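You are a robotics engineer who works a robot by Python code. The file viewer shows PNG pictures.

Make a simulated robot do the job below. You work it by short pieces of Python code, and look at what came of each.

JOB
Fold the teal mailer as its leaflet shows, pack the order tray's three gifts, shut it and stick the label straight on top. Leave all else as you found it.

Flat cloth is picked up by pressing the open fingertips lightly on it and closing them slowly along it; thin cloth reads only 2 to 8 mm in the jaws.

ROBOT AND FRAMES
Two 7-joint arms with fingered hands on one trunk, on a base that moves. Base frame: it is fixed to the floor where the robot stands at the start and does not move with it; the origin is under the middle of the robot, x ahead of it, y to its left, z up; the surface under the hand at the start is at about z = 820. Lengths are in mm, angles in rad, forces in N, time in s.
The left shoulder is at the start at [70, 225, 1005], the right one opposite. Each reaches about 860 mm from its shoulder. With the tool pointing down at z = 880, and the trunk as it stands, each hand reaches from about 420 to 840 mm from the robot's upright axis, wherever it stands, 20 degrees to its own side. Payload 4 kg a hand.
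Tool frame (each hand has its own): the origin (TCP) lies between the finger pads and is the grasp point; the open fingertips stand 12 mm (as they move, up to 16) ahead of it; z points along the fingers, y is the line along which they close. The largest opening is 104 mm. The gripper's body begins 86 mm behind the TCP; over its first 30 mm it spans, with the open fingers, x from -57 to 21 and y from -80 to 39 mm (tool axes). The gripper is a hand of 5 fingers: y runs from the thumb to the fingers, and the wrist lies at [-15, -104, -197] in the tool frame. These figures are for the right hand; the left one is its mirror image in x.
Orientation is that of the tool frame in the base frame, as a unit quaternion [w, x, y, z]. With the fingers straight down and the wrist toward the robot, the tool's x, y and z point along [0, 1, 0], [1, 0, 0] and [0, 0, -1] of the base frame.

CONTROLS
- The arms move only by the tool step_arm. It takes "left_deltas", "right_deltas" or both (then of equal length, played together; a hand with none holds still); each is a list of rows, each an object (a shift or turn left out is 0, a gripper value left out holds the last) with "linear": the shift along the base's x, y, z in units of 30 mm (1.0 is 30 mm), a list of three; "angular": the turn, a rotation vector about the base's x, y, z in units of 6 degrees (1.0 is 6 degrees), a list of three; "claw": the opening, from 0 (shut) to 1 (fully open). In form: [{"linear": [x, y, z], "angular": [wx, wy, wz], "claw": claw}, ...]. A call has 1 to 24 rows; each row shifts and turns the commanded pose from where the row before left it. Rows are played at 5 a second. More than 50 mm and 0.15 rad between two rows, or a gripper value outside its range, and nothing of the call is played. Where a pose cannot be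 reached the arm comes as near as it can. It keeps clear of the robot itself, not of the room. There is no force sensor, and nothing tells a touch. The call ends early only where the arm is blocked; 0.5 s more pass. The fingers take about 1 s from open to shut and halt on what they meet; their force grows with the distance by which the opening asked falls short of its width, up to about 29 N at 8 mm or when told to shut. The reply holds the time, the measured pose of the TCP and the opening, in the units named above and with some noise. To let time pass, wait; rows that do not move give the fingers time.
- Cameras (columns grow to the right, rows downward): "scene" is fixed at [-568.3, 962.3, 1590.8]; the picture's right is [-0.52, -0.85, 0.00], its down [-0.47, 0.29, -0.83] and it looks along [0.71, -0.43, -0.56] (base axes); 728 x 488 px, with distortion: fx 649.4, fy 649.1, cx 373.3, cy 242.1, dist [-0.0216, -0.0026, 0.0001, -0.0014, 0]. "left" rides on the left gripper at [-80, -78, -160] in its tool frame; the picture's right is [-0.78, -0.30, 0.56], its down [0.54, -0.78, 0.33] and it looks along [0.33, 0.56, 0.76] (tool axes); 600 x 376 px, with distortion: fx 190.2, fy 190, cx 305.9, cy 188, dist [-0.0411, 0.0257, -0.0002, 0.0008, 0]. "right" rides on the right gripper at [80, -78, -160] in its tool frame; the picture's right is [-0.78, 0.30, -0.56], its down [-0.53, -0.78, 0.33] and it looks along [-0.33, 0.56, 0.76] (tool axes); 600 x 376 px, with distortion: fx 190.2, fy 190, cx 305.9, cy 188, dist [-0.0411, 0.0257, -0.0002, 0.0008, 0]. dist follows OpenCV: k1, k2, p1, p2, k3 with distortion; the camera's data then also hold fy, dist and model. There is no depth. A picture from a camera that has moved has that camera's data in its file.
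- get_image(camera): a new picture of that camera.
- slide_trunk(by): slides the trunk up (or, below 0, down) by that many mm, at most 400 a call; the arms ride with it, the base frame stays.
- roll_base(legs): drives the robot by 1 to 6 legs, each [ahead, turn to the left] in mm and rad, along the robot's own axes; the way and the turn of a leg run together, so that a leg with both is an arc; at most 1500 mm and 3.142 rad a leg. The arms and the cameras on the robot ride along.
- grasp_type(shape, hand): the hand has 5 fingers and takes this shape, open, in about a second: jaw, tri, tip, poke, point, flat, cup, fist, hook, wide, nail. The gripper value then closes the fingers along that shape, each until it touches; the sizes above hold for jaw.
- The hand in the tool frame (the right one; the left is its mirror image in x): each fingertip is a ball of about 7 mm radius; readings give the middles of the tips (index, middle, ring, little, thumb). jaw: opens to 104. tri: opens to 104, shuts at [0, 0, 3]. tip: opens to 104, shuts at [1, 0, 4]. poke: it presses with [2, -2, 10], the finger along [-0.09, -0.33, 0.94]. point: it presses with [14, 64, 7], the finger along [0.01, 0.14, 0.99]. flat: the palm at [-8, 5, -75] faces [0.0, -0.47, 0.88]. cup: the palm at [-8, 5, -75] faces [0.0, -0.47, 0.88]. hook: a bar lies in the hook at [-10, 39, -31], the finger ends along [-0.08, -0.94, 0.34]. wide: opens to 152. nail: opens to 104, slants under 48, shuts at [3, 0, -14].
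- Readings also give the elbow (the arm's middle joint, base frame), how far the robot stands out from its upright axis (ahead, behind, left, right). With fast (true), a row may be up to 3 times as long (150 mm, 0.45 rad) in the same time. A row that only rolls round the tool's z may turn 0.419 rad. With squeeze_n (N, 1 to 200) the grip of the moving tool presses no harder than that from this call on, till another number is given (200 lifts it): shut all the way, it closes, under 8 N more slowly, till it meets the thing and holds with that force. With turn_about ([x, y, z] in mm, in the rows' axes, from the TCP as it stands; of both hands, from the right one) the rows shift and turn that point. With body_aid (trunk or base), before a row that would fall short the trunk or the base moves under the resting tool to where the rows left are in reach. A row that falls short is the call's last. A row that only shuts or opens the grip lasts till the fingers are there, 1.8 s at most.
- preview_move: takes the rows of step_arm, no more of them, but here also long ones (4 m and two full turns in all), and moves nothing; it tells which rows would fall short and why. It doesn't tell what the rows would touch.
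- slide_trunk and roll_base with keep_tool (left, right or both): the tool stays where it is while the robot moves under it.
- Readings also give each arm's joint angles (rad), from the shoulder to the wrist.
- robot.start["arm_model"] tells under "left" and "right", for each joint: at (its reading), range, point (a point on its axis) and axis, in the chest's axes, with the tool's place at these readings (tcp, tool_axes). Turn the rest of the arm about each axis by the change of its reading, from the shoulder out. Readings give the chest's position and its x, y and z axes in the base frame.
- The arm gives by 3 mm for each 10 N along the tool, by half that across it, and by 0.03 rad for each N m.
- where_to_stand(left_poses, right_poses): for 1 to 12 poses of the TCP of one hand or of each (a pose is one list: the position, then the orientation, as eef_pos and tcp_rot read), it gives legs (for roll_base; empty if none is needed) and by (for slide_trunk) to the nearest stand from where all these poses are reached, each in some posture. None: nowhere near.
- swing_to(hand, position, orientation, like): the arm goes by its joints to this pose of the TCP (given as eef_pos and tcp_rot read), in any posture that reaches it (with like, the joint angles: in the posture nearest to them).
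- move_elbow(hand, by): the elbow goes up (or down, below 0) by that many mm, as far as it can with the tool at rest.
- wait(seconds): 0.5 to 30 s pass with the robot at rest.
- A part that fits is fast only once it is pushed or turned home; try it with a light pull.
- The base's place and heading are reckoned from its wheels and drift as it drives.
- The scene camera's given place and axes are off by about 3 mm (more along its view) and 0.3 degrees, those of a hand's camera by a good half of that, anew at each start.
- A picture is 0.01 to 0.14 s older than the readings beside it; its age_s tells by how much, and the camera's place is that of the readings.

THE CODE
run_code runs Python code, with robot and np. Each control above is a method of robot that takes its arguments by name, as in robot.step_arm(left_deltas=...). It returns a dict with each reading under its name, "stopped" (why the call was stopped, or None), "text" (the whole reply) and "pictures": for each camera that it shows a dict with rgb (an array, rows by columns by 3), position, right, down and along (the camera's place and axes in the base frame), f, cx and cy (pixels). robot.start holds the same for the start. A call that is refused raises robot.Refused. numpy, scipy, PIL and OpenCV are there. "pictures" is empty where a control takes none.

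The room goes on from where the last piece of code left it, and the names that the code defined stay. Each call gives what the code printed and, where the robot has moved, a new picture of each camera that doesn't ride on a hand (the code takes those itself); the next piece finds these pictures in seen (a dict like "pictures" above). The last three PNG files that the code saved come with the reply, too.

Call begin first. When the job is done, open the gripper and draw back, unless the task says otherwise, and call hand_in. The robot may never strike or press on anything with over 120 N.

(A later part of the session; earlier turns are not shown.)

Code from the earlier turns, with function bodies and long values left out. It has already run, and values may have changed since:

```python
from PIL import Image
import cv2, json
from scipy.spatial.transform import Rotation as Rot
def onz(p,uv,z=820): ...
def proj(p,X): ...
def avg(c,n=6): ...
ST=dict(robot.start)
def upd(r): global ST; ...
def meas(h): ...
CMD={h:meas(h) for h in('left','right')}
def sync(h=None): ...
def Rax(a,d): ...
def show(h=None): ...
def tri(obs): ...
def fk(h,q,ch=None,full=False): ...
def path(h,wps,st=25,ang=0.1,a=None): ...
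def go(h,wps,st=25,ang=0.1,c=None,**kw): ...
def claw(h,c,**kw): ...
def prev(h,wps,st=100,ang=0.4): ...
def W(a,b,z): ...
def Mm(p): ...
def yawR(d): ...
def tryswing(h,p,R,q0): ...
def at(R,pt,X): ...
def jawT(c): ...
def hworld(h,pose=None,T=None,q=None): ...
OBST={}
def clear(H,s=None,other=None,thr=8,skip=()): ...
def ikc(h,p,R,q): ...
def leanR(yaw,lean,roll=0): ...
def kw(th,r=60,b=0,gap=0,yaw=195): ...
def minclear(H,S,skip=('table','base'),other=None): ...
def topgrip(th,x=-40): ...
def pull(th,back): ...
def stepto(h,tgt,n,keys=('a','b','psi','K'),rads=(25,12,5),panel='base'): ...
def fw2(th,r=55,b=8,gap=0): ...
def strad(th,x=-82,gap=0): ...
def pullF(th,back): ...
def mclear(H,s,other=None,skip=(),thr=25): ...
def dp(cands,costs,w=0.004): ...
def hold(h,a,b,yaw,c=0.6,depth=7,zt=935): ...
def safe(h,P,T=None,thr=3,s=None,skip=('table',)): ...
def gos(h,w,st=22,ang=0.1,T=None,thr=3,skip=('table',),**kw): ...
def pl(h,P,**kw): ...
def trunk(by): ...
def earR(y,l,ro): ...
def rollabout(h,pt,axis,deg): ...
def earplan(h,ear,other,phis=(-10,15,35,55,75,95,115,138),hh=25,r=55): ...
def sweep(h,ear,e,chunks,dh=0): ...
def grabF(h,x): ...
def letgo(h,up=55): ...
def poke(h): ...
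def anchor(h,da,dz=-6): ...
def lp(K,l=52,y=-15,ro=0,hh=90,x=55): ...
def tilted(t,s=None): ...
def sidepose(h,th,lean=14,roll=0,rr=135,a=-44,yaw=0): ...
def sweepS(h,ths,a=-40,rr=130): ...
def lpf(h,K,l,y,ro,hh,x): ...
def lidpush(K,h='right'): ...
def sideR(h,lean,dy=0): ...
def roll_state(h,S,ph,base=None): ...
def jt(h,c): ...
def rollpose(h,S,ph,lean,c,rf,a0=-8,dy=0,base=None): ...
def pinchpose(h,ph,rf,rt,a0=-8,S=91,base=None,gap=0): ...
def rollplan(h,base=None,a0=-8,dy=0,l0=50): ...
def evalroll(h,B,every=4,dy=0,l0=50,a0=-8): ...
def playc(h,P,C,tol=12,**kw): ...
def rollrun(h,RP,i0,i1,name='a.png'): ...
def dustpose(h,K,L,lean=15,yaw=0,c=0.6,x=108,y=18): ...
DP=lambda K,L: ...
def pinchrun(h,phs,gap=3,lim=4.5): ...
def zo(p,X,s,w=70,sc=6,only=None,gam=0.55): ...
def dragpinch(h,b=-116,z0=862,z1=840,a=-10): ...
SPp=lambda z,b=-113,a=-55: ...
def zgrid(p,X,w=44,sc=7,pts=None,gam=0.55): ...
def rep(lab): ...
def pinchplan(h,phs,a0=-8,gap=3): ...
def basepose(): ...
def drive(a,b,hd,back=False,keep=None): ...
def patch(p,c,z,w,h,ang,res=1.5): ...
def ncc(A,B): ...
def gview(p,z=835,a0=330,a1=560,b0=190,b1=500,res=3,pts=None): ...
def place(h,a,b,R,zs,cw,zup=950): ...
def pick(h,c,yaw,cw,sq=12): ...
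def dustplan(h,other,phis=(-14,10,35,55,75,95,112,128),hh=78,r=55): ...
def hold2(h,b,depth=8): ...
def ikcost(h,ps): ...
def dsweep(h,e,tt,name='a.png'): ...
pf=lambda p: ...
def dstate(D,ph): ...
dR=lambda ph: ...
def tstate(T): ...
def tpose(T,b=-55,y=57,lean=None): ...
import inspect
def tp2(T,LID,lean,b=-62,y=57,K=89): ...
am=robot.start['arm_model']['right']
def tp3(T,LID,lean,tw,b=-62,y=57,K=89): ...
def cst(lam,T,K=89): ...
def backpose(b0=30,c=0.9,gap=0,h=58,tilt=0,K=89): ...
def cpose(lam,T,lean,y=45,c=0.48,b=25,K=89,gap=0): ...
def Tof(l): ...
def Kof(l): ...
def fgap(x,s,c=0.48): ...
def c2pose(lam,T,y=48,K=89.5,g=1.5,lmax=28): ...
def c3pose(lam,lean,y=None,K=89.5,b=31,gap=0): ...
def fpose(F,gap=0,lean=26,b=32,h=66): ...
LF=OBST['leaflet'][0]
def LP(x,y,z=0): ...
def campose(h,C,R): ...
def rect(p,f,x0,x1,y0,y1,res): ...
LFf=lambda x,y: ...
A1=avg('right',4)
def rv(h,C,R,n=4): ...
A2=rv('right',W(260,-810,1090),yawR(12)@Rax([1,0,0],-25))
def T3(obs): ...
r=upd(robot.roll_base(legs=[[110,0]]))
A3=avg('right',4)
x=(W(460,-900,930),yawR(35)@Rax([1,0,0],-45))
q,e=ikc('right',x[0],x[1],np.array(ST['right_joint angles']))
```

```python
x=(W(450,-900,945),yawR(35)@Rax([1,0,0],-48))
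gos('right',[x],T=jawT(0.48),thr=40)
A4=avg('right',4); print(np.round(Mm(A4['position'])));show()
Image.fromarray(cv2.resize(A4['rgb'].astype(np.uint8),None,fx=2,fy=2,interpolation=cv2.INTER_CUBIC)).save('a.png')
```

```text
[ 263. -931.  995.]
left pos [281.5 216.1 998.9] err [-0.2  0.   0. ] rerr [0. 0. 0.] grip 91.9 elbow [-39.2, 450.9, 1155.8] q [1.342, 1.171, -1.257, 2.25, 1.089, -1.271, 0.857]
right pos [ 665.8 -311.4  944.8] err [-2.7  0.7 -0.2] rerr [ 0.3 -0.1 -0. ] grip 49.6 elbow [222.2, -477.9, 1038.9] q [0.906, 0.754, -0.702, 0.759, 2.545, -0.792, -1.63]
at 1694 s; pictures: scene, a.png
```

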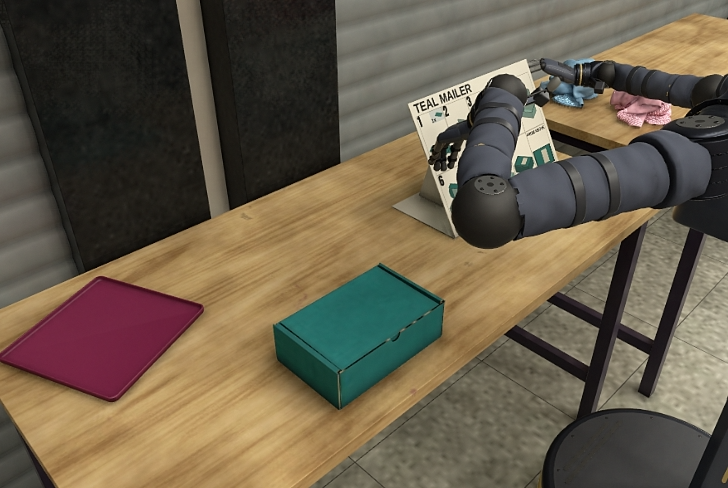

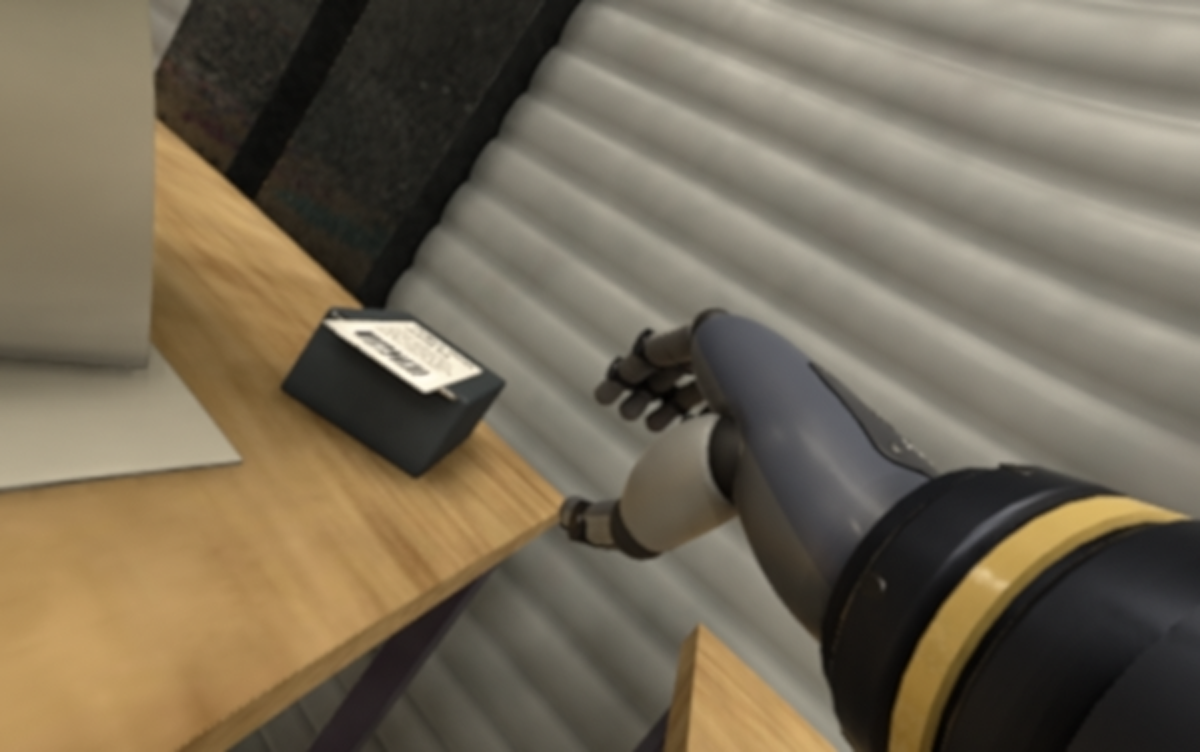

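```python
def zc(p,u0,v0,w,h,sc=7):
    im=np.clip(p['rgb'],0,255).astype(np.float32)[v0:v0+h,u0:u0+w]
    im=255*(im/255)**0.7
    im=cv2.resize(im,None,fx=sc,fy=sc,interpolation=cv2.INTER_CUBIC).clip(0,255).astype(np.uint8).copy()
    for u in range(u0+(-u0)%10,u0+w,10):
        x=int((u-u0+0.5)*sc);cv2.line(im,(x,0),(x,8),(255,0,0),1);cv2.putText(im,str(u),(x-12,20),0,0.35,(255,0,0),1)
    for v in range(v0+(-v0)%10,v0+h,10):
        y=int((v-v0+0.5)*sc);cv2.line(im,(0,y),(8,y),(255,0,0),1);cv2.putText(im,str(v),(10,y+4),0,0.35,(255,0,0),1)
    return im
Image.fromarray(np.vstack([zc(A3,120,118,140,105),zc(A4,125,145,140,100)])).save('a.png')
pts={'lbBL':[(381,269),(415,322)],'lbBR':[(459,324),(482,372)],'lbFR':[(377,407),(425,393)],'lbFL':[(260,336),(324,321)],
'bkBL':[(380,249),(409,312)],'bkBR':[(488,329),(506,382)],'bkFR0':[(398,439),(417,478)],'bkFL0':[(261,359),(281,388)],'stand':[(232,465),(242,461)]}
for k,(u,v) in pts.items():
    X,e=tri([(A3,(np.array(u)+0.5)/2-0.5),(A4,(np.array(v)+0.5)/2-0.5)]);print(k,np.round(Mm(X),1),e)
print(np.round(Mm(onz(A4,np.array([699,626])/2,820.7))),np.round(Mm(onz(A3,np.array([557,429])/2,820.7))),np.round(Mm(onz(A3,np.array([300,640])/2,820.7))))
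```

```text
lbBL [ 541.2 -672.5  897. ] [1.2, 1.2]
lbBR [ 571.9 -741.3  893.5] [0.5, 0.5]
lbFR [ 460.9 -784.6  895.2] [0.3, 0.3]
lbFL [ 433.8 -714.2  896.7] [1.1, 1.1]
bkBL [ 556.3 -647.7  895.4] [0.1, 0.1]
bkBR [ 596.5 -755.2  894.1] [0.1, 0.1]
bkFR0 [ 499.8 -790.1  822.5] [1.1, 1.1]
bkFL0 [ 458.3 -683.   823.2] [0.9, 0.9]
stand [ 405.7 -754.2  824.2] [0.8, 0.8]
[[  647. -1041.   821.]] [[ 656. -870.  821.]] [[ 380. -868.  821.]]
at 1694 s; pictures: a.png
```

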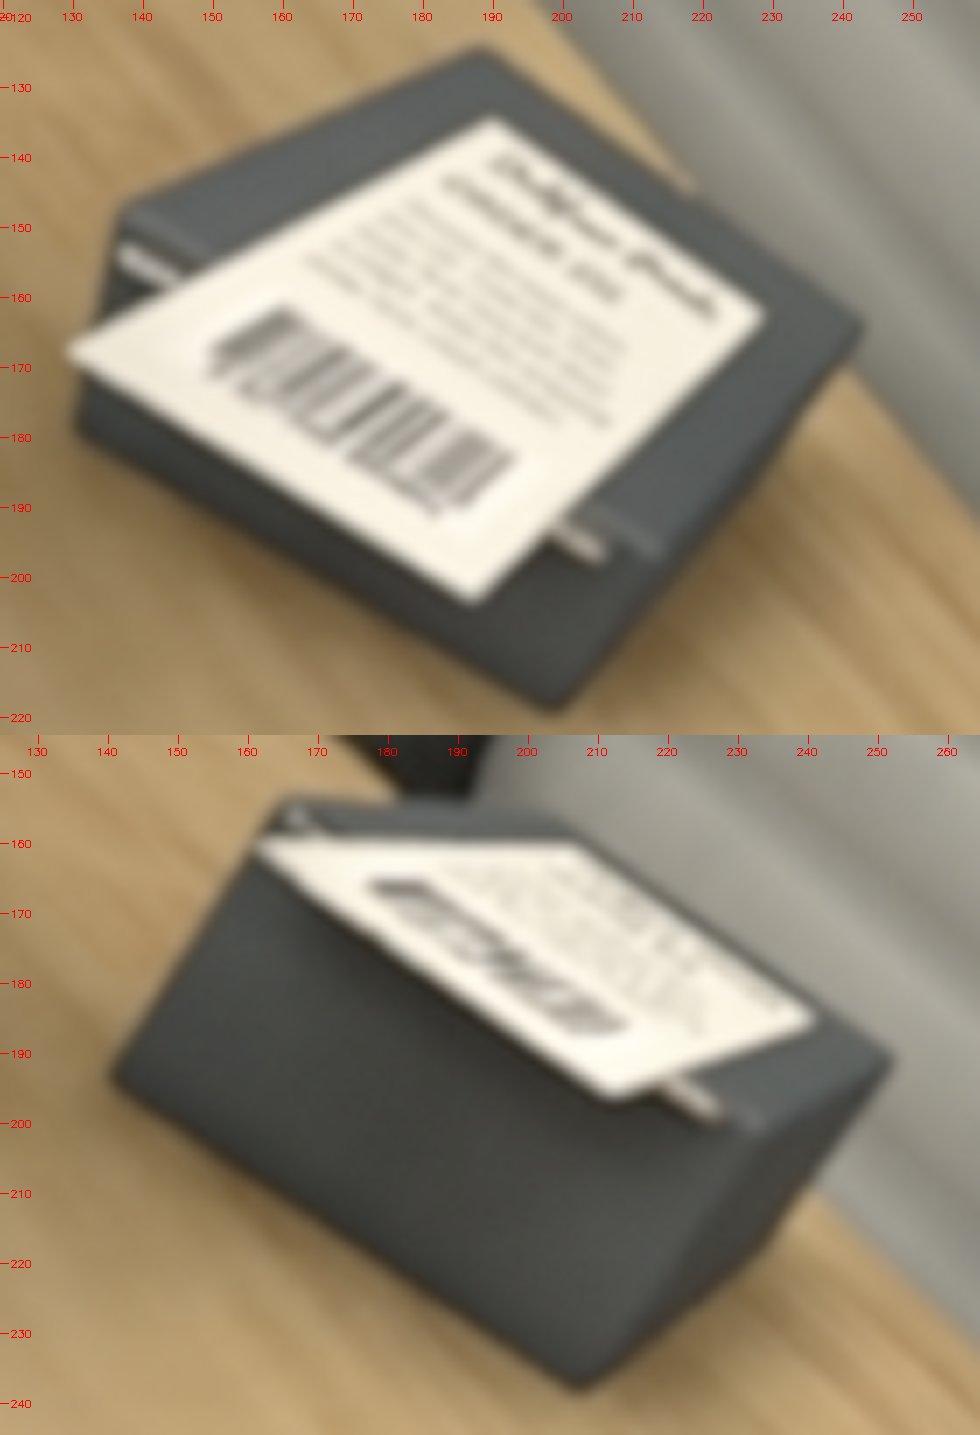

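```python
LF0=LF.copy()
LF=LF0.copy();LF[:3,3]+=W(-17,-13,0)-W(0,0,0)
OBST['leaflet']=(LF,OBST['leaflet'][1])
def pframe(O,ex,ey):
    ex=ex/np.linalg.norm(ex);ey=ey-ex*(ex@ey);ey/=np.linalg.norm(ey);M=np.eye(4);M[:3,0]=ex;M[:3,1]=ey;M[:3,2]=np.cross(ex,ey);M[:3,3]=O;return M
Z=np.array([0,0,1.])
def hd(d): return W(np.cos(np.radians(d)),np.sin(np.radians(d)),0)-W(0,0,0)
rectp=lambda w,h:np.array([[0,0],[w,0],[w,h],[0,h]],float)
FLb=W(458.3,-683,821);FRb=W(499.8,-790.1,821)
OBST['blockF']=(pframe(FLb,FRb-FLb,Z),rectp(115,73))
OBST['blockT']=(pframe(FLb+Z*73.5,FRb-FLb,hd(21)),rectp(115,104))
LBc=(W(433.8,-714.2,895.5)+W(460.9,-784.6,895.5))/2; LH=21.0
def supR(head,down=0,roll=0):
    z=hd(head)*np.cos(np.radians(down))-Z*np.sin(np.radians(down));x=hd(head-90);y=np.cross(z,x)
    return np.c_[x,y,z]@Rax([0,0,1],roll)
def gpose(head,depth=13,side=0,down=0,back=0,dz=0):
    R=supR(head,down);return at(R,[0,0,3.5],LBc+hd(LH)*depth+hd(LH+90)*side-hd(head)*back+Z*dz)
rng=np.random.default_rng(0)
rg=np.array(am['range'])
for head in [21,30,38]:
    x=gpose(head);sol=[]
    for q0 in [np.array([1.2,0.7,-1.2,0.9,1.5,-0.5,-1.0+k]) for k in (-2,2.5,3.5)]+[np.array([1.2,0.7,-1.2,0.9,-1.0,-0.5,k]) for k in (-2,0,2)]+[np.array([1.2,0.7,-1.2,0.9,-1.0,0.5,k]) for k in (-2,0,2)]:
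        q,e=ikc('right',x[0],x[1],np.clip(q0,rg[:,0]+.05,rg[:,1]-.05))
        if e<2: sol.append(q)
    print(head,len(sol));
    for q in sol[:6]: print('  ',np.round(q,2))
    if sol: print(clear(hworld('right',x,jawT(0.25),sol[0]),None,None,thr=45))
```

```text
21 9
   [ 1.23  0.75 -1.59  1.34  0.87 -0.41 -2.52]
   [ 0.57  0.19 -0.08  1.34  0.53 -1.02  2.76]
   [ 0.57  0.17 -0.06  1.34  0.52 -1.03  2.74]
   [ 1.25  0.75 -1.63  1.34  0.86 -0.39 -2.49]
   [ 1.67  0.6  -2.38  1.34  0.07 -0.18 -1.2 ]
   [ 1.48  0.7  -2.02  1.34 -2.46  0.26  1.09]
{'wrist-leaflet': -28, 'palm-leaflet': -18, 'It-blockF': -12, 'Mt-blockF': -12, 'Rt-blockF': -8, 'Mm-blockF': -5, 'Im-blockF': -4, 'It-blockT': -4, 'Mt-blockT': -4, 'Tt-blockF': -2, 'Tt-blockT': -2, 'Rm-blockF': -1, 'Rt-blockT': -1, 'fore-leaflet': 0, 'Lt-blockF': 4, 'Mm-blockT': 9, 'Im-blockT': 9, 'Lt-blockT': 10, 'Rm-blockT': 13, 'Lm-blockF': 14, 'Tm-blockT': 15, 'Mp-blockF': 16, 'Tm-blockF': 16, 'Ip-blockF': 18, 'Rp-blockF': 21, 'Mm-table': 23, 'Mp-table': 23, 'Rp-table': 23, 'Rm-table': 23, 'Lm-blockT': 23, 'Ip-table': 25, 'Im-table': 25, 'Lm-table': 31, 'Lp-table': 31, 'Ip-blockT': 31, 'Mp-blockT': 31, 'Rt-table': 33, 'Lp-blockF': 33, 'Mt-table': 34, 'cam-leaflet': 34, 'Rp-blockT': 34, 'It-table': 35, 'palm-table': 35, 'Lt-table': 36, 'Lp-blockT': 41, 'Tp-blockF': 43, 'Tp-blockT': 43}
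30 7
   [ 0.79  0.61 -0.76  1.26  1.11 -0.71  2.88]
   [ 0.79  0.61 -0.76  1.26  1.11 -0.71  2.88]
   [ 1.57  0.68 -2.2   1.26 -1.03  0.05 -0.34]
   [ 1.63  0.64 -2.32  1.26 -2.51 -0.04  1.23]
   [ 1.56  0.68 -2.18  1.26 -1.13  0.06 -0.25]
   [ 1.22  0.76 -1.56  1.26 -1.71  0.35 -0.04]
{'It-blockF': -13, 'Mt-blockF': -10, 'Im-blockF': -5, 'It-blockT': -5, 'wrist-leaflet': -4, 'Rt-blockF': -4, 'Mm-blockF': -3, 'Mt-blockT': -3, 'Tt-blockF': -2, 'Tt-blockT': -2, 'palm-leaflet': 3, 'Rm-blockF': 3, 'Rt-blockT': 3, 'Im-blockT': 9, 'Mm-blockT': 10, 'Lt-blockF': 11, 'Tm-blockT': 15, 'Lt-blockT': 15, 'Ip-blockF': 16, 'Tm-blockF': 16, 'Rm-blockT': 16, 'Mp-blockF': 18, 'fore-leaflet': 20, 'Lm-blockF': 20, 'Mm-table': 23, 'Mp-table': 23, 'Rp-table': 23, 'Rm-table': 23, 'Ip-table': 25, 'Im-table': 25, 'Rp-blockF': 25, 'Lm-blockT': 28, 'Ip-blockT': 30, 'Lm-table': 31, 'Lp-table': 31, 'Mp-blockT': 32, 'Rt-table': 33, 'palm-table': 34, 'Mt-table': 34, 'It-table': 35, 'Lt-table': 36, 'Rp-blockT': 38, 'Lp-blockF': 39, 'Tp-blockF': 42, 'Tp-blockT': 42}
38 9
   [ 1.63  0.62 -2.38  1.15  0.4   0.25 -1.73]
   [ 1.    0.71 -1.13  1.15  1.62 -0.58  2.57]
   [ 1.02  0.72 -1.16  1.15  1.64 -0.57  2.57]
   [ 1.63  0.62 -2.38  1.15  0.42  0.25 -1.74]
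   [ 1.68  0.57 -2.5   1.15 -2.43 -0.28  1.19]
   [ 1.66  0.59 -2.46  1.15 -2.53 -0.27  1.26]
{'It-blockF': -14, 'Mt-blockF': -9, 'Im-blockF': -6, 'It-blockT': -6, 'Mm-blockF': -2, 'Tt-blockF': -2, 'Tt-blockT': -2, 'Mt-blockT': -2, 'Rt-blockF': 0, 'Rt-blockT': 6, 'Rm-blockF': 7, 'Im-blockT': 8, 'Mm-blockT': 11, 'Ip-blockF': 15, 'Tm-blockF': 15, 'Tm-blockT': 15, 'Lt-blockF': 16, 'wrist-leaflet': 18, 'Mp-blockF': 18, 'Rm-blockT': 18, 'Lt-blockT': 20, 'palm-leaflet': 22, 'Mm-table': 23, 'Mp-table': 23, 'Rp-table': 23, 'Rm-table': 23, 'Ip-table': 25, 'Im-table': 25, 'Lm-blockF': 25, 'Rp-blockF': 27, 'Ip-blockT': 28, 'Lm-table': 31, 'Lp-table': 31, 'Mp-blockT': 32, 'Rt-table': 33, 'Lm-blockT': 33, 'palm-table': 34, 'Mt-table': 34, 'It-table': 35, 'Lt-table': 36, 'fore-leaflet': 40, 'Rp-blockT': 40, 'Tp-blockF': 41, 'Tp-blockT': 41, 'Lp-blockF': 43}
at 1694 s; pictures: none, as the robot has not moved
```

```python
x=gpose(35);n,c,r=hworld('right',x,jawT(0.25),np.array([1.0,0.71,-1.13,1.15,-1.52,0.58,-0.57]))
Ti=np.linalg.inv(LF);xx=c@Ti[:3,:3].T+Ti[:3,3]
d=np.sqrt(np.clip(xx[:,0]-422,0,None)**2+xx[:,2]**2+np.clip(xx[:,1]-300,0,None)**2)-r
print('leaflet clearance',n[int(d.argmin())],d.min())
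R0=CMD['right'][1]
w=[(W(330,-950,1020),R0),(W(250,-980,1120),R0)]
print(prev('right',w)['text'][:30]); gos('right',w,T=jawT(0.48),thr=10)
show()
tg=(W(280,-960,1080),supR(35))
for q0 in [[1.0,0.71,-1.13,1.15,-1.52,0.58,-0.57],[1.0,0.71,-1.13,1.15,1.62,-0.58,2.57]]:
    print(np.round(ikc('right',tg[0],tg[1],np.array(q0))[0],2))
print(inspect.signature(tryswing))
```

```text
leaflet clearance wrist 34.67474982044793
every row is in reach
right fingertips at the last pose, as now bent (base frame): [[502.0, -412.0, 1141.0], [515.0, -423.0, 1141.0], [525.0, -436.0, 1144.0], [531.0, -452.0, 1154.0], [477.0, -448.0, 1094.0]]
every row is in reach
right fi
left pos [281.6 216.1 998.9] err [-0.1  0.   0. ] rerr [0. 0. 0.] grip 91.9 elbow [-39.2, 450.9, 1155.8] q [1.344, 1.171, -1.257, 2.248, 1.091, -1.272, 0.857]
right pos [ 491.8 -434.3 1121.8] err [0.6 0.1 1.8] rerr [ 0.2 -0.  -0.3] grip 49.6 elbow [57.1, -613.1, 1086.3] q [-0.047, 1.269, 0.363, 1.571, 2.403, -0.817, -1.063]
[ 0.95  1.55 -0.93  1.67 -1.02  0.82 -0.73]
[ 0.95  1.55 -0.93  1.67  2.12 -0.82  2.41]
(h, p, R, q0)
at 1697 s; pictures: scene
```

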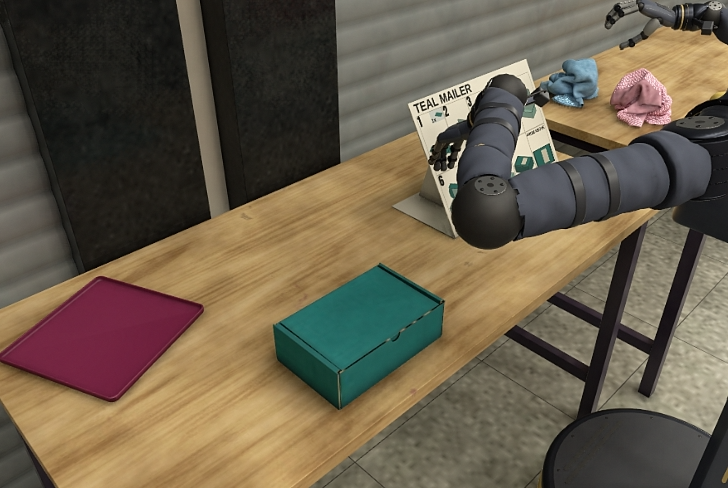

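```python
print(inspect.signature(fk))
qc=np.array(ST['right_joint angles'])
def simswing(h,q0,q1,c=0.48):
    out={}
    for t in np.linspace(0,1,15):
        q=q0+(q1-q0)*t; f=fk(h,q); p,R=f[0],f[1]
        cl=clear(hworld(h,(p,R),jawT(c),q),None,None,thr=150)
        for k,v in cl.items(): out[k.split('-')[-1]]=min(out.get(k.split('-')[-1],999),v)
        out.setdefault('path',[]).append(np.round(Mm(p)).astype(int).tolist())
    return out
QA=ikc('right',tg[0],tg[1],np.array([1.0,0.71,-1.13,1.15,-1.52,0.58,-0.57]))[0];QB=ikc('right',tg[0],tg[1],np.array([1.0,0.71,-1.13,1.15,1.62,-0.58,2.57]))[0]
print(simswing('right',qc,QA));print(simswing('right',qc,QB))
# placing pose relative to a base 520 mm from the edge and 125 mm left of the label spot
a0,b0,_=basepose()
for Q in (QA,QB):
    for dn in (0,20):
        x=(W(a0+520+83,b0-125,935),supR(14,dn)); print(np.round(ikc('right',x[0],x[1],Q)[0],2))
```

```text
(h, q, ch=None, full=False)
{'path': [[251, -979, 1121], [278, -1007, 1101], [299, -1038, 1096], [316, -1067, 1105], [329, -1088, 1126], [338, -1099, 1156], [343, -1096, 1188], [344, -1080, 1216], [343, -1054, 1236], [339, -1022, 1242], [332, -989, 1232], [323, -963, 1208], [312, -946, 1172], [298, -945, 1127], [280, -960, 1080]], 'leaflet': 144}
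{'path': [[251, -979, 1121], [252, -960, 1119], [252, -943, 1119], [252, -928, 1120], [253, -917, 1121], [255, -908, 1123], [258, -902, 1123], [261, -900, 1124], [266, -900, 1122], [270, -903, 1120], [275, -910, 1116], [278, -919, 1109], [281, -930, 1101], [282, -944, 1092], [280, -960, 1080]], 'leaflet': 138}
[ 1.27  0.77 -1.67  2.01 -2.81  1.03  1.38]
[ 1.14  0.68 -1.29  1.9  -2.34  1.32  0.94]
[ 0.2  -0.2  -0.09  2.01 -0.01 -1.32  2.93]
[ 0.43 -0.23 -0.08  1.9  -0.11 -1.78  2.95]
at 1697 s; pictures: none, as the robot has not moved
```

```python
tryswing('right',tg[0],tg[1],QA)
show()
pre=gpose(35,back=70)
w=[(W(300,-920,960),supR(35)),gpose(35,back=130),pre]
print(prev('right',w+[gpose(35)])['text'][:30])
q=np.array(ST['right_joint angles'])
for x in path('right',w,40,0.1):
    q,e=ikc('right',x[0],x[1],q);cl=clear(hworld('right',x,jawT(0.3),q),None,None,thr=30);print(np.round(q,2),list(cl.items())[:3])
```

```text
target [ 0.95  1.55 -0.93  1.67 -1.02  0.82 -0.73] 0.0
right pos [ 517.3 -409.1 1078. ] err [ 1.3 -0.8 -2. ] rerr [ 0.3 -0.  -0.2] grip 49.6 elbow [74.1, -621.1, 1175.1] q [0.845, 1.546, -0.819, 1.669, -1.025, 0.817, -0.721]
left pos [281.7 216.1 998.8] err [ 0.   0.  -0.1] rerr [0. 0. 0.] grip 91.9 elbow [-40.2, 449.0, 1153.2] q [1.347, 1.169, -1.253, 2.248, 1.096, -1.276, 0.855]
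right pos [ 517.3 -409.1 1078. ] err [ 1.3 -0.8 -2. ] rerr [ 0.3 -0.  -0.2] grip 49.6 elbow [74.1, -621.1, 1175.1] q [0.845, 1.546, -0.819, 1.669, -1.025, 0.817, -0.721]
every row is in reach
right fingertips at the last pose, as now bent (base frame): [[648.0, -162.0, 864.0], [635.0, -151.0, 864.0], [621.0, -143.0, 864.0], [602.0, -142.0, 862.0], [643.0, -159.0, 929.0]]
every row is in reach
right fi
[ 0.8   1.52 -0.85  1.68 -1.04  0.75 -0.74] []
[ 0.77  1.49 -0.88  1.68 -1.06  0.68 -0.75] []
[ 0.73  1.45 -0.91  1.67 -1.09  0.62 -0.77] []
[ 0.7   1.4  -0.93  1.65 -1.11  0.56 -0.78] []
[ 0.72  1.33 -0.96  1.65 -1.24  0.53 -0.68] []
[ 0.75  1.25 -1.    1.64 -1.36  0.5  -0.58] []
[ 0.77  1.18 -1.05  1.63 -1.47  0.48 -0.49] []
[ 0.8   1.1  -1.09  1.6  -1.58  0.46 -0.4 ] [('Rp-table', 21), ('Rm-table', 21), ('Mm-table', 22)]
[ 0.85  1.02 -1.1   1.52 -1.63  0.49 -0.37] [('Rp-table', 21), ('Rm-table', 21), ('Mm-table', 22)]
[ 0.9   0.93 -1.12  1.44 -1.65  0.51 -0.35] [('Rp-table', 21), ('Rm-table', 21), ('Mm-table', 22)]
at 1703 s; pictures: scene
```

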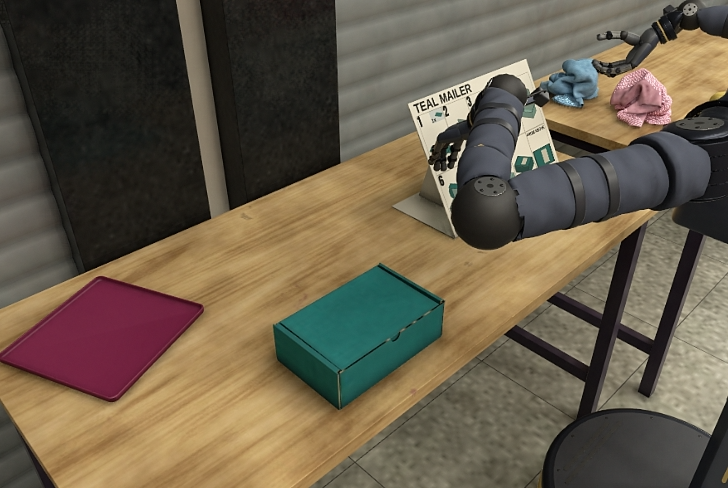

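```python
w=[(W(300,-920,960),supR(35)),gpose(35,back=130,dz=10),gpose(35,back=70,dz=3)]
go('right',w,st=20,c=0.25,tol=8)
A5=avg('right',4);show()
lab=np.array([W(541.2,-672.5,895.5),W(571.9,-741.3,895.5),W(460.9,-784.6,895.5),W(433.8,-714.2,895.5)])
def drawpoly(p,X,sc=2,col=(255,0,0),im=None):
    if im is None: im=cv2.resize(np.clip(p['rgb'],0,255).astype(np.uint8),None,fx=sc,fy=sc,interpolation=cv2.INTER_CUBIC)
    for i in range(len(X)):
        for t in np.linspace(0,1,14):
            u=(proj(p,(X[i]*(1-t)+X[(i+1)%len(X)]*t)[None])[0]+0.5)*sc-0.5
            cv2.circle(im,(int(round(u[0])),int(round(u[1]))),1,col,-1)
    return im
Image.fromarray(drawpoly(A5,lab)).save('a.png')
```

```text
left pos [281.6 216.  998.8] err [-0.1 -0.1 -0.1] rerr [0. 0. 0.] grip 91.9 elbow [-39.3, 450.6, 1157.4] q [1.34, 1.171, -1.258, 2.25, 1.084, -1.267, 0.859]
right pos [ 594.4 -212.9  899.3] err [0.4 0.1 0.8] rerr [-0.   0.  -0.3] grip 25.6 elbow [202.2, -521.5, 1067.4] q [0.939, 0.941, -1.183, 1.44, -1.628, 0.487, -0.349]
at 1707 s; pictures: scene, a.png
```

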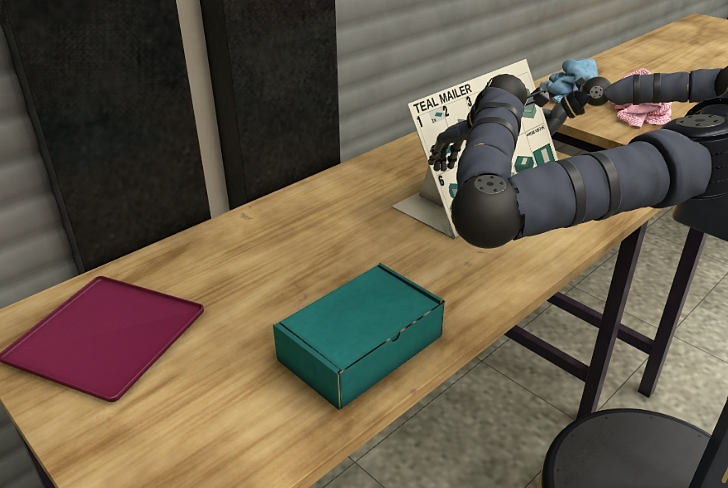

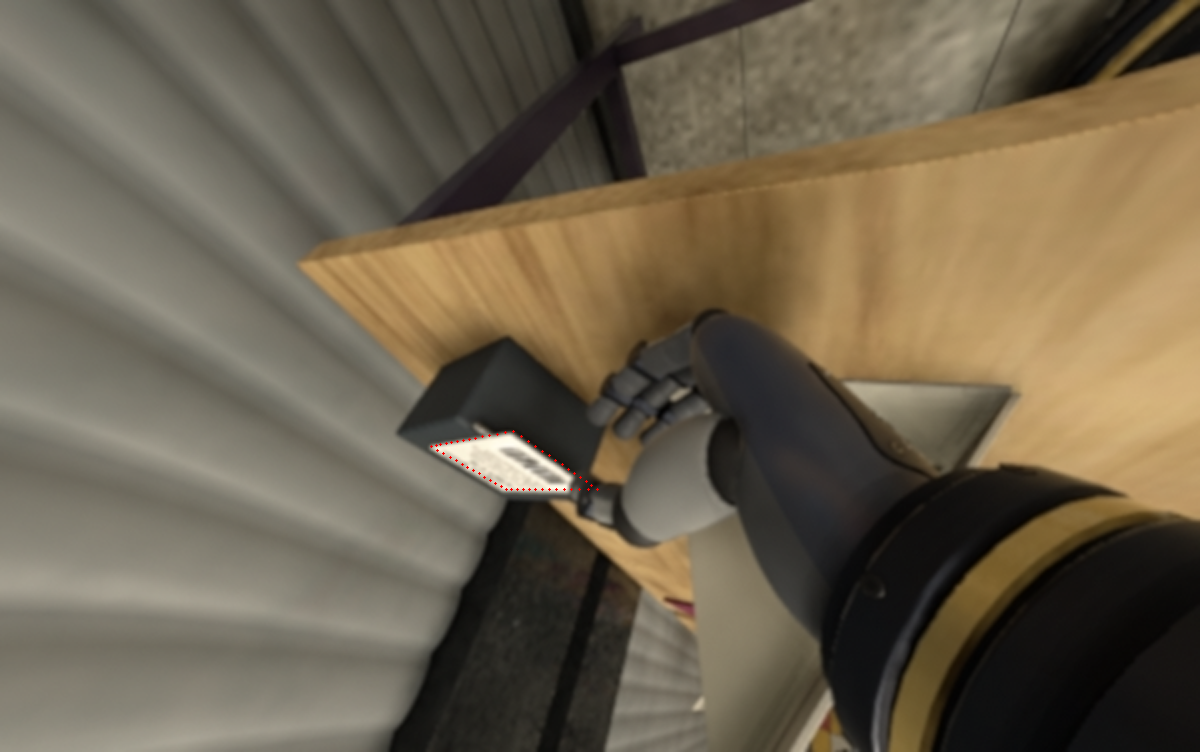

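```python
go('right',[gpose(35,back=25,dz=0.5),gpose(35,depth=13,dz=0.5)],st=8,tol=6)
A6=avg('right',4);show()
im=drawpoly(A6,lab,sc=5)
Image.fromarray(im[160*5:290*5,190*5:380*5]).save('a.png')
p,R=meas('right');print(np.round([Mm(p+R@np.array(t)) for t in jawT(0.25)],1))
```

```text
left pos [281.8 216.2 998.7] err [ 0.1  0.1 -0.2] rerr [0. 0. 0.] grip 91.9 elbow [-39.3, 450.6, 1157.4] q [1.34, 1.171, -1.258, 2.25, 1.084, -1.267, 0.859]
right pos [ 640.2 -162.9  894.8] err [-0.8 -1.7 -1.2] rerr [0.  0.1 0. ] grip 25.6 elbow [238.4, -464.3, 1053.3] q [1.014, 0.728, -1.183, 1.197, -1.625, 0.532, -0.405]
[[ 462.2 -750.9  874.8]
 [ 452.4 -736.9  874.8]
 [ 439.4 -725.3  873.8]
 [ 420.9 -719.9  872.9]
 [ 457.9 -746.6  915.8]]
at 1709 s; pictures: scene, a.png
```

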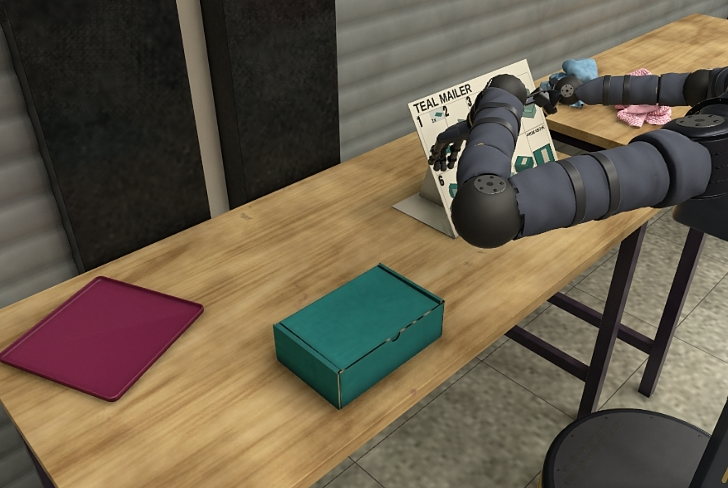

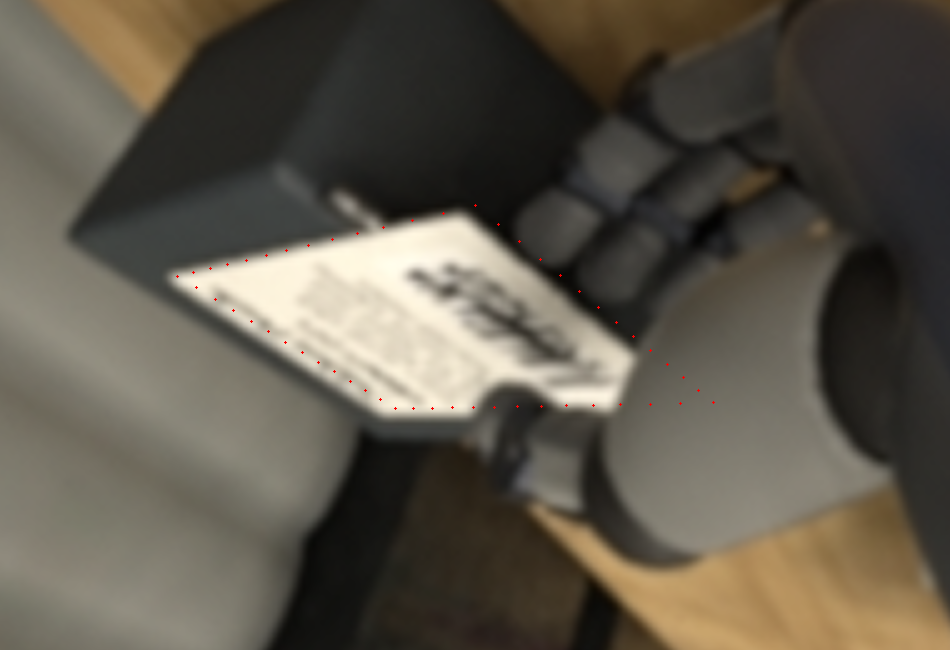

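```python
go('right',[gpose(35,depth=16,side=1.5,dz=2)],st=3,tol=6)
show()
claw('right',0.0,squeeze_n=7)
upd(robot.wait(seconds=0.7))
A7=avg('right',4);show()
im=drawpoly(A7,lab,sc=5)
Image.fromarray(im[160*5:290*5,190*5:380*5]).save('a.png')
```

```text
left pos [281.6 216.1 998.8] err [-0.1  0.  -0.1] rerr [0. 0. 0.] grip 91.9 elbow [-39.3, 450.6, 1157.4] q [1.34, 1.171, -1.258, 2.25, 1.084, -1.267, 0.859]
right pos [ 643.  -158.1  896.7] err [ 0.3  0.2 -0.8] rerr [-0.2  0.2 -0.1] grip 25.6 elbow [239.2, -456.5, 1054.7] q [1.019, 0.719, -1.183, 1.19, -1.628, 0.536, -0.403]
left pos [281.6 216.1 998.8] err [-0.1  0.  -0.1] rerr [0. 0. 0.] grip 91.9 elbow [-39.3, 450.6, 1157.4] q [1.34, 1.171, -1.258, 2.25, 1.084, -1.267, 0.859]
right pos [ 642.8 -158.3  896.9] err [ 0.1 -0.  -0.6] rerr [-0.1  0.1  0. ] grip 0.2 elbow [239.2, -456.5, 1054.7] q [1.019, 0.721, -1.183, 1.192, -1.628, 0.536, -0.401]
at 1712 s; pictures: scene, a.png
```

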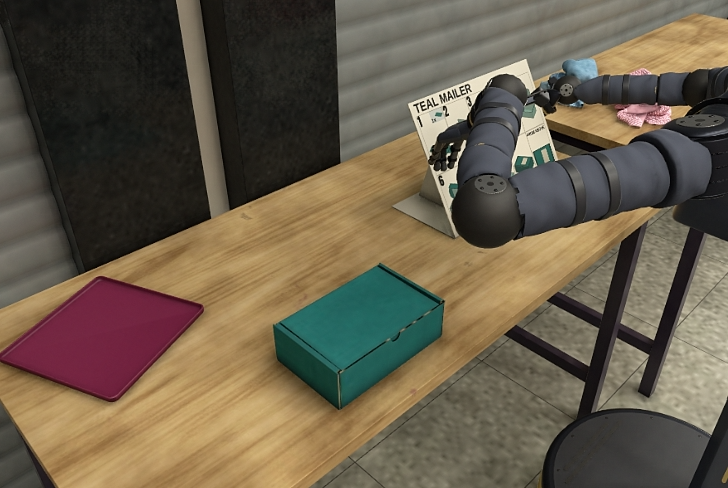

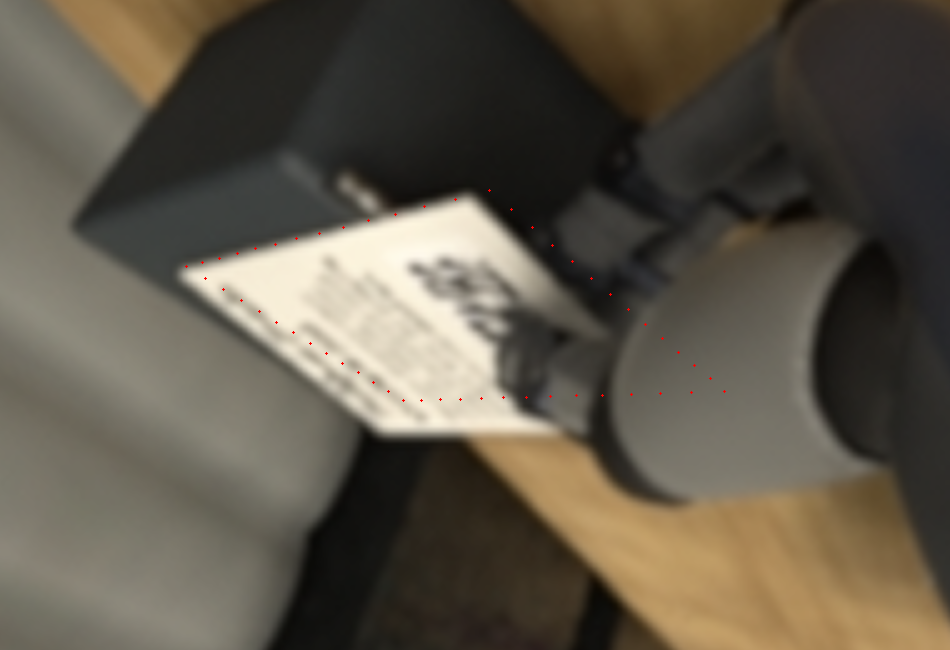

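```python
p,R=CMD['right']
go('right',[(p+Z*25,R)],st=5,tol=6)
A8=avg('right',4);show()
im=drawpoly(A8,lab+Z*25,sc=5)
Image.fromarray(im[140*5:290*5,190*5:380*5]).save('a.png')
```

```text
left pos [283.  216.2 998.4] err [ 1.3  0.1 -0.5] rerr [0. 0. 0.] grip 91.9 elbow [-39.3, 450.6, 1157.4] q [1.34, 1.171, -1.258, 2.25, 1.086, -1.267, 0.859]
right pos [ 644.1 -158.4  916.9] err [ 1.4 -0.1 -5.6] rerr [-0.1  0.6  0.3] grip 0.2 elbow [242.8, -463.8, 1065.5] q [1.056, 0.744, -1.185, 1.234, -1.651, 0.579, -0.346]
at 1714 s; pictures: scene, a.png
```

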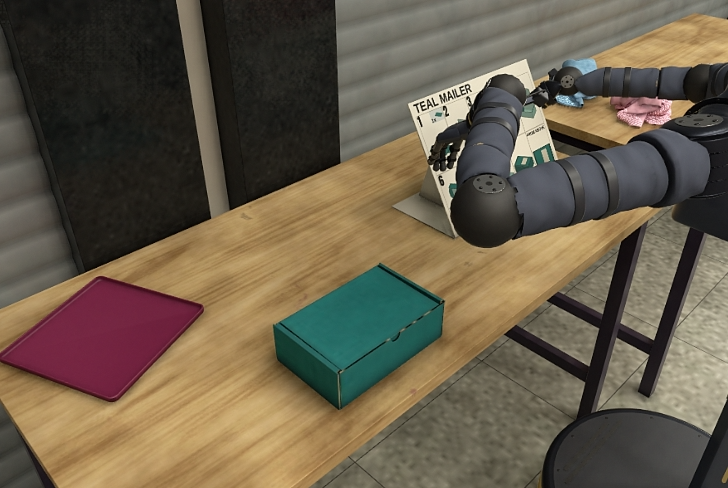

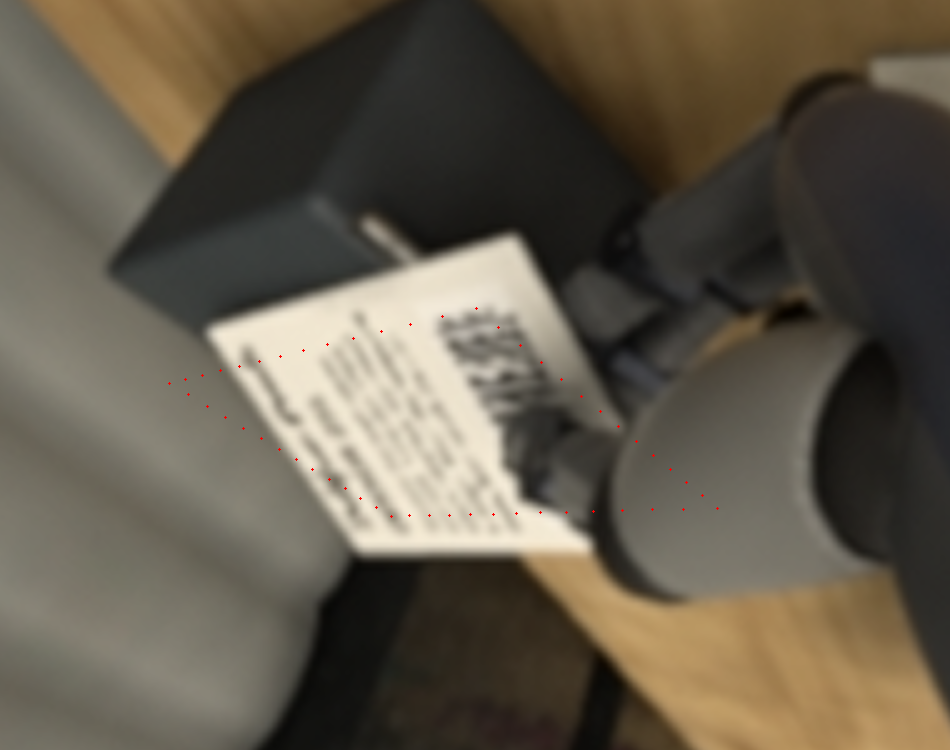

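```python
upd(robot.wait(seconds=1.0));show()
from scipy.optimize import least_squares
from scipy.ndimage import map_coordinates, gaussian_filter
LW,LL=76.0,116.5
def lcorn(M): return (np.array([[LL/2,LW/2,0],[LL/2,-LW/2,0],[-LL/2,-LW/2,0],[-LL/2,LW/2,0]])@M[:3,:3].T+M[:3,3])
def mk(v,M0):
    M=M0.copy();M[:3,3]=M0[:3,3]+v[:3];M[:3,:3]=Rot.from_rotvec(v[3:]).as_matrix()@M0[:3,:3];return M
def pnp(p,idx,uv,M0,lines=()):
    def f(v):
        C=lcorn(mk(v,M0));r=list((proj(p,C[idx])-uv).ravel())
        for (i,j,u) in lines:
            a,b=proj(p,np.array([C[i],C[i]*.4+C[j]*.6]));d=(b-a)/np.linalg.norm(b-a);r.append(d[0]*(u[1]-a[1])-d[1]*(u[0]-a[0]))
        return np.r_[r,v[:3]*0.002]
    o=least_squares(f,np.zeros(6));return mk(o.x,M0),np.round(o.fun[:-3],2)
def ldesc(M):
    ex,ey=M[:3,0],M[:3,1];e=Mm(M[:3,3]+ex*100)-Mm(M[:3,3])
    return dict(c=np.round(Mm(M[:3,3]),1),head=round(np.degrees(np.arctan2(e[1],e[0])),1),pitch=round(np.degrees(np.arcsin(ex[2])),1),roll=round(np.degrees(np.arcsin(ey[2])),1))
ML0=pframe(lab.mean(0),hd(LH),hd(LH+90))
cv=lambda u,v,u0=190,v0=140:np.array([(u+.5)/5-.5+u0,(v+.5)/5-.5+v0])
M8,r=pnp(A8,[0,1,2],np.array([cv(355,557),cv(203,331),cv(517,230)]),mk(np.array([0,0,20,0,0,0.]),ML0),[(0,3,cv(590,554)),(2,3,cv(622,420))])
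print(ldesc(M8),r);print(np.round([Mm(c) for c in lcorn(M8)],1))
A9=avg('right',4)
Image.fromarray(drawpoly(A9,lcorn(M8),sc=5)[140*5:290*5,190*5:380*5]).save('a.png')
print({k:np.round(v,1).tolist() for k,v in ST.items() if 'tips' in k and 'right' in k})
```

```text
left pos [283.1 216.2 998.3] err [ 1.4  0.1 -0.6] rerr [0. 0. 0.] grip 91.9 elbow [-39.3, 450.6, 1157.4] q [1.34, 1.171, -1.258, 2.25, 1.086, -1.267, 0.859]
right pos [ 643.6 -157.9  918.1] err [ 0.9  0.4 -4.4] rerr [-0.1  0.5 -0.1] grip 0.2 elbow [242.8, -463.8, 1065.5] q [1.056, 0.742, -1.183, 1.232, -1.649, 0.578, -0.347]
{'c': array([ 501.7, -730.8,  919. ]), 'head': np.float64(20.6), 'pitch': np.float64(1.5), 'roll': np.float64(23.2)} [-0.08 -0.09  0.05  0.07 -0.05 -0.   -0.06  0.08]
[[ 543.5 -677.8  935.5]
 [ 568.8 -742.8  905.5]
 [ 459.8 -783.8  902.5]
 [ 434.5 -718.8  932.5]]
{'right_fingertips': [[6.6, 16.6, 6.9], [-11.3, 3.6, 3.3], [-27.2, -0.2, 0.6], [-42.0, 2.0, -13.2], [0.9, -4.1, 1.2]]}
at 1715 s; pictures: scene, a.png
```

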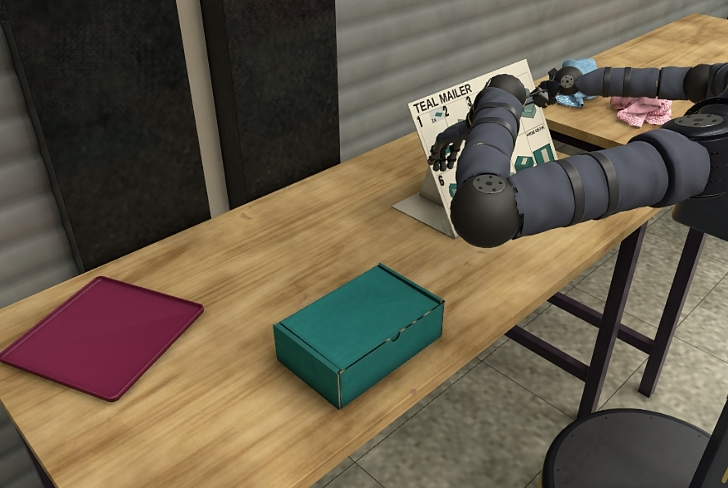

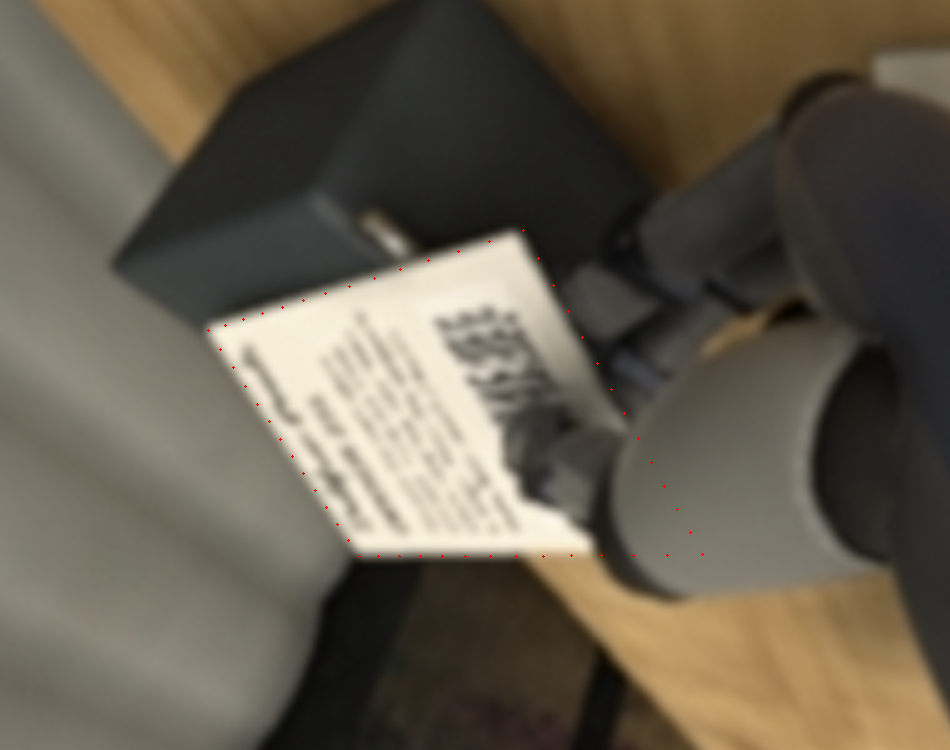

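```python
def ledges(p,M,rad=4,n=24):
    g=gaussian_filter(np.clip(p['rgb'],0,255).astype(float).mean(2),0.4);C=lcorn(M);cen=proj(p,M[:3,3][None])[0];out=[]
    for i in range(4):
        for t in np.linspace(0.06,0.94,n):
            X=C[i]*(1-t)+C[(i+1)%4]*t;u,u2=proj(p,np.array([X,X+(C[(i+1)%4]-C[i])*0.01]));d=(u2-u)/np.linalg.norm(u2-u);nn=np.array([d[1],-d[0]])
            if nn@(u-cen)<0: nn=-nn
            s=np.arange(-rad-1,rad+1.01,0.25);pts=u+s[:,None]*nn
            if pts.min()<1 or pts[:,0].max()>g.shape[1]-2 or pts[:,1].max()>g.shape[0]-2: continue
            v=map_coordinates(g,[pts[:,1],pts[:,0]],order=1);gr=-(v[8:]-v[:-8]);k=int(gr.argmax())
            if gr[k]>30 and v[max(k-2,0):k+2].max()>150 and 0<k<len(gr)-1: out.append((i,t,u+s[k+4]*nn,nn))
    return out
def lfit(ps,M,rads=(5,3,2),free=range(6)):
    free=list(free)
    for rad in rads:
        E=[ledges(p,M,rad) for p in ps]
        def f(x):
            v=np.zeros(6);v[free]=x;C=lcorn(mk(v,M));r=[]
            for p,e in zip(ps,E):
                if not e: continue
                X=np.array([C[i]*(1-t)+C[(i+1)%4]*t for i,t,_,_ in e]);u=proj(p,X);r+=list(((u-np.array([k[2] for k in e]))*np.array([k[3] for k in e])).sum(1))
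            return np.r_[r,x*0.01]
        o=least_squares(f,np.zeros(len(free)),loss='cauchy',f_scale=0.4);v=np.zeros(6);v[free]=o.x;M=mk(v,M)
    print('lfit n',[[sum(1 for k in e if k[0]==i) for i in range(4)] for e in E],'med',np.round(np.median(np.abs(o.fun[:-len(free)])),2));return M
def T4(x): M=np.eye(4);M[:3,:3]=x[1];M[:3,3]=x[0];return M
def intool(M):
    G=np.linalg.inv(T4(meas('right')))@M;Gi=np.linalg.inv(G);t=np.array(ST['right_fingertips']);print('tips in label frame',np.round(t@Gi[:3,:3].T+Gi[:3,3],1).tolist());return G
M9=lfit([A9],M8);print(ldesc(M9));G9=intool(M9)
claw('right',0.0,squeeze_n=16);upd(robot.wait(seconds=0.7))
A10=avg('right',4);show();print(ST['right_fingertips'])
Image.fromarray(drawpoly(A10,lcorn(M9),sc=5)[140*5:290*5,190*5:380*5]).save('a.png')
```

```text
lfit n [[24, 24, 6, 19]] med 0.04
{'c': array([ 503.2, -730.7,  918.6]), 'head': np.float64(20.7), 'pitch': np.float64(1.1), 'roll': np.float64(22.9)}
tips in label frame [[-37.4, -8.1, -14.4], [-45.0, 12.2, -8.5], [-51.4, 27.3, -10.6], [-68.4, 36.8, -16.4], [-43.8, 3.7, 3.3]]
left pos [282.3 215.2 997.9] err [ 0.6 -0.9 -1. ] rerr [0. 0. 0.] grip 91.9 elbow [-39.3, 450.6, 1157.4] q [1.34, 1.171, -1.258, 2.25, 1.086, -1.267, 0.859]
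right pos [ 644.6 -161.4  920.2] err [ 1.9 -3.1 -2.3] rerr [-0.2  0.4 -0.1] grip 0.2 elbow [242.0, -467.8, 1063.3] q [1.058, 0.744, -1.185, 1.234, -1.655, 0.578, -0.34]
[[8.9, 15.0, 7.5], [-11.8, 4.8, 3.6], [-27.5, -0.5, 0.5], [-42.0, 2.0, -13.2], [0.9, -1.8, 0.4]]
at 1716 s; pictures: scene, a.png
```

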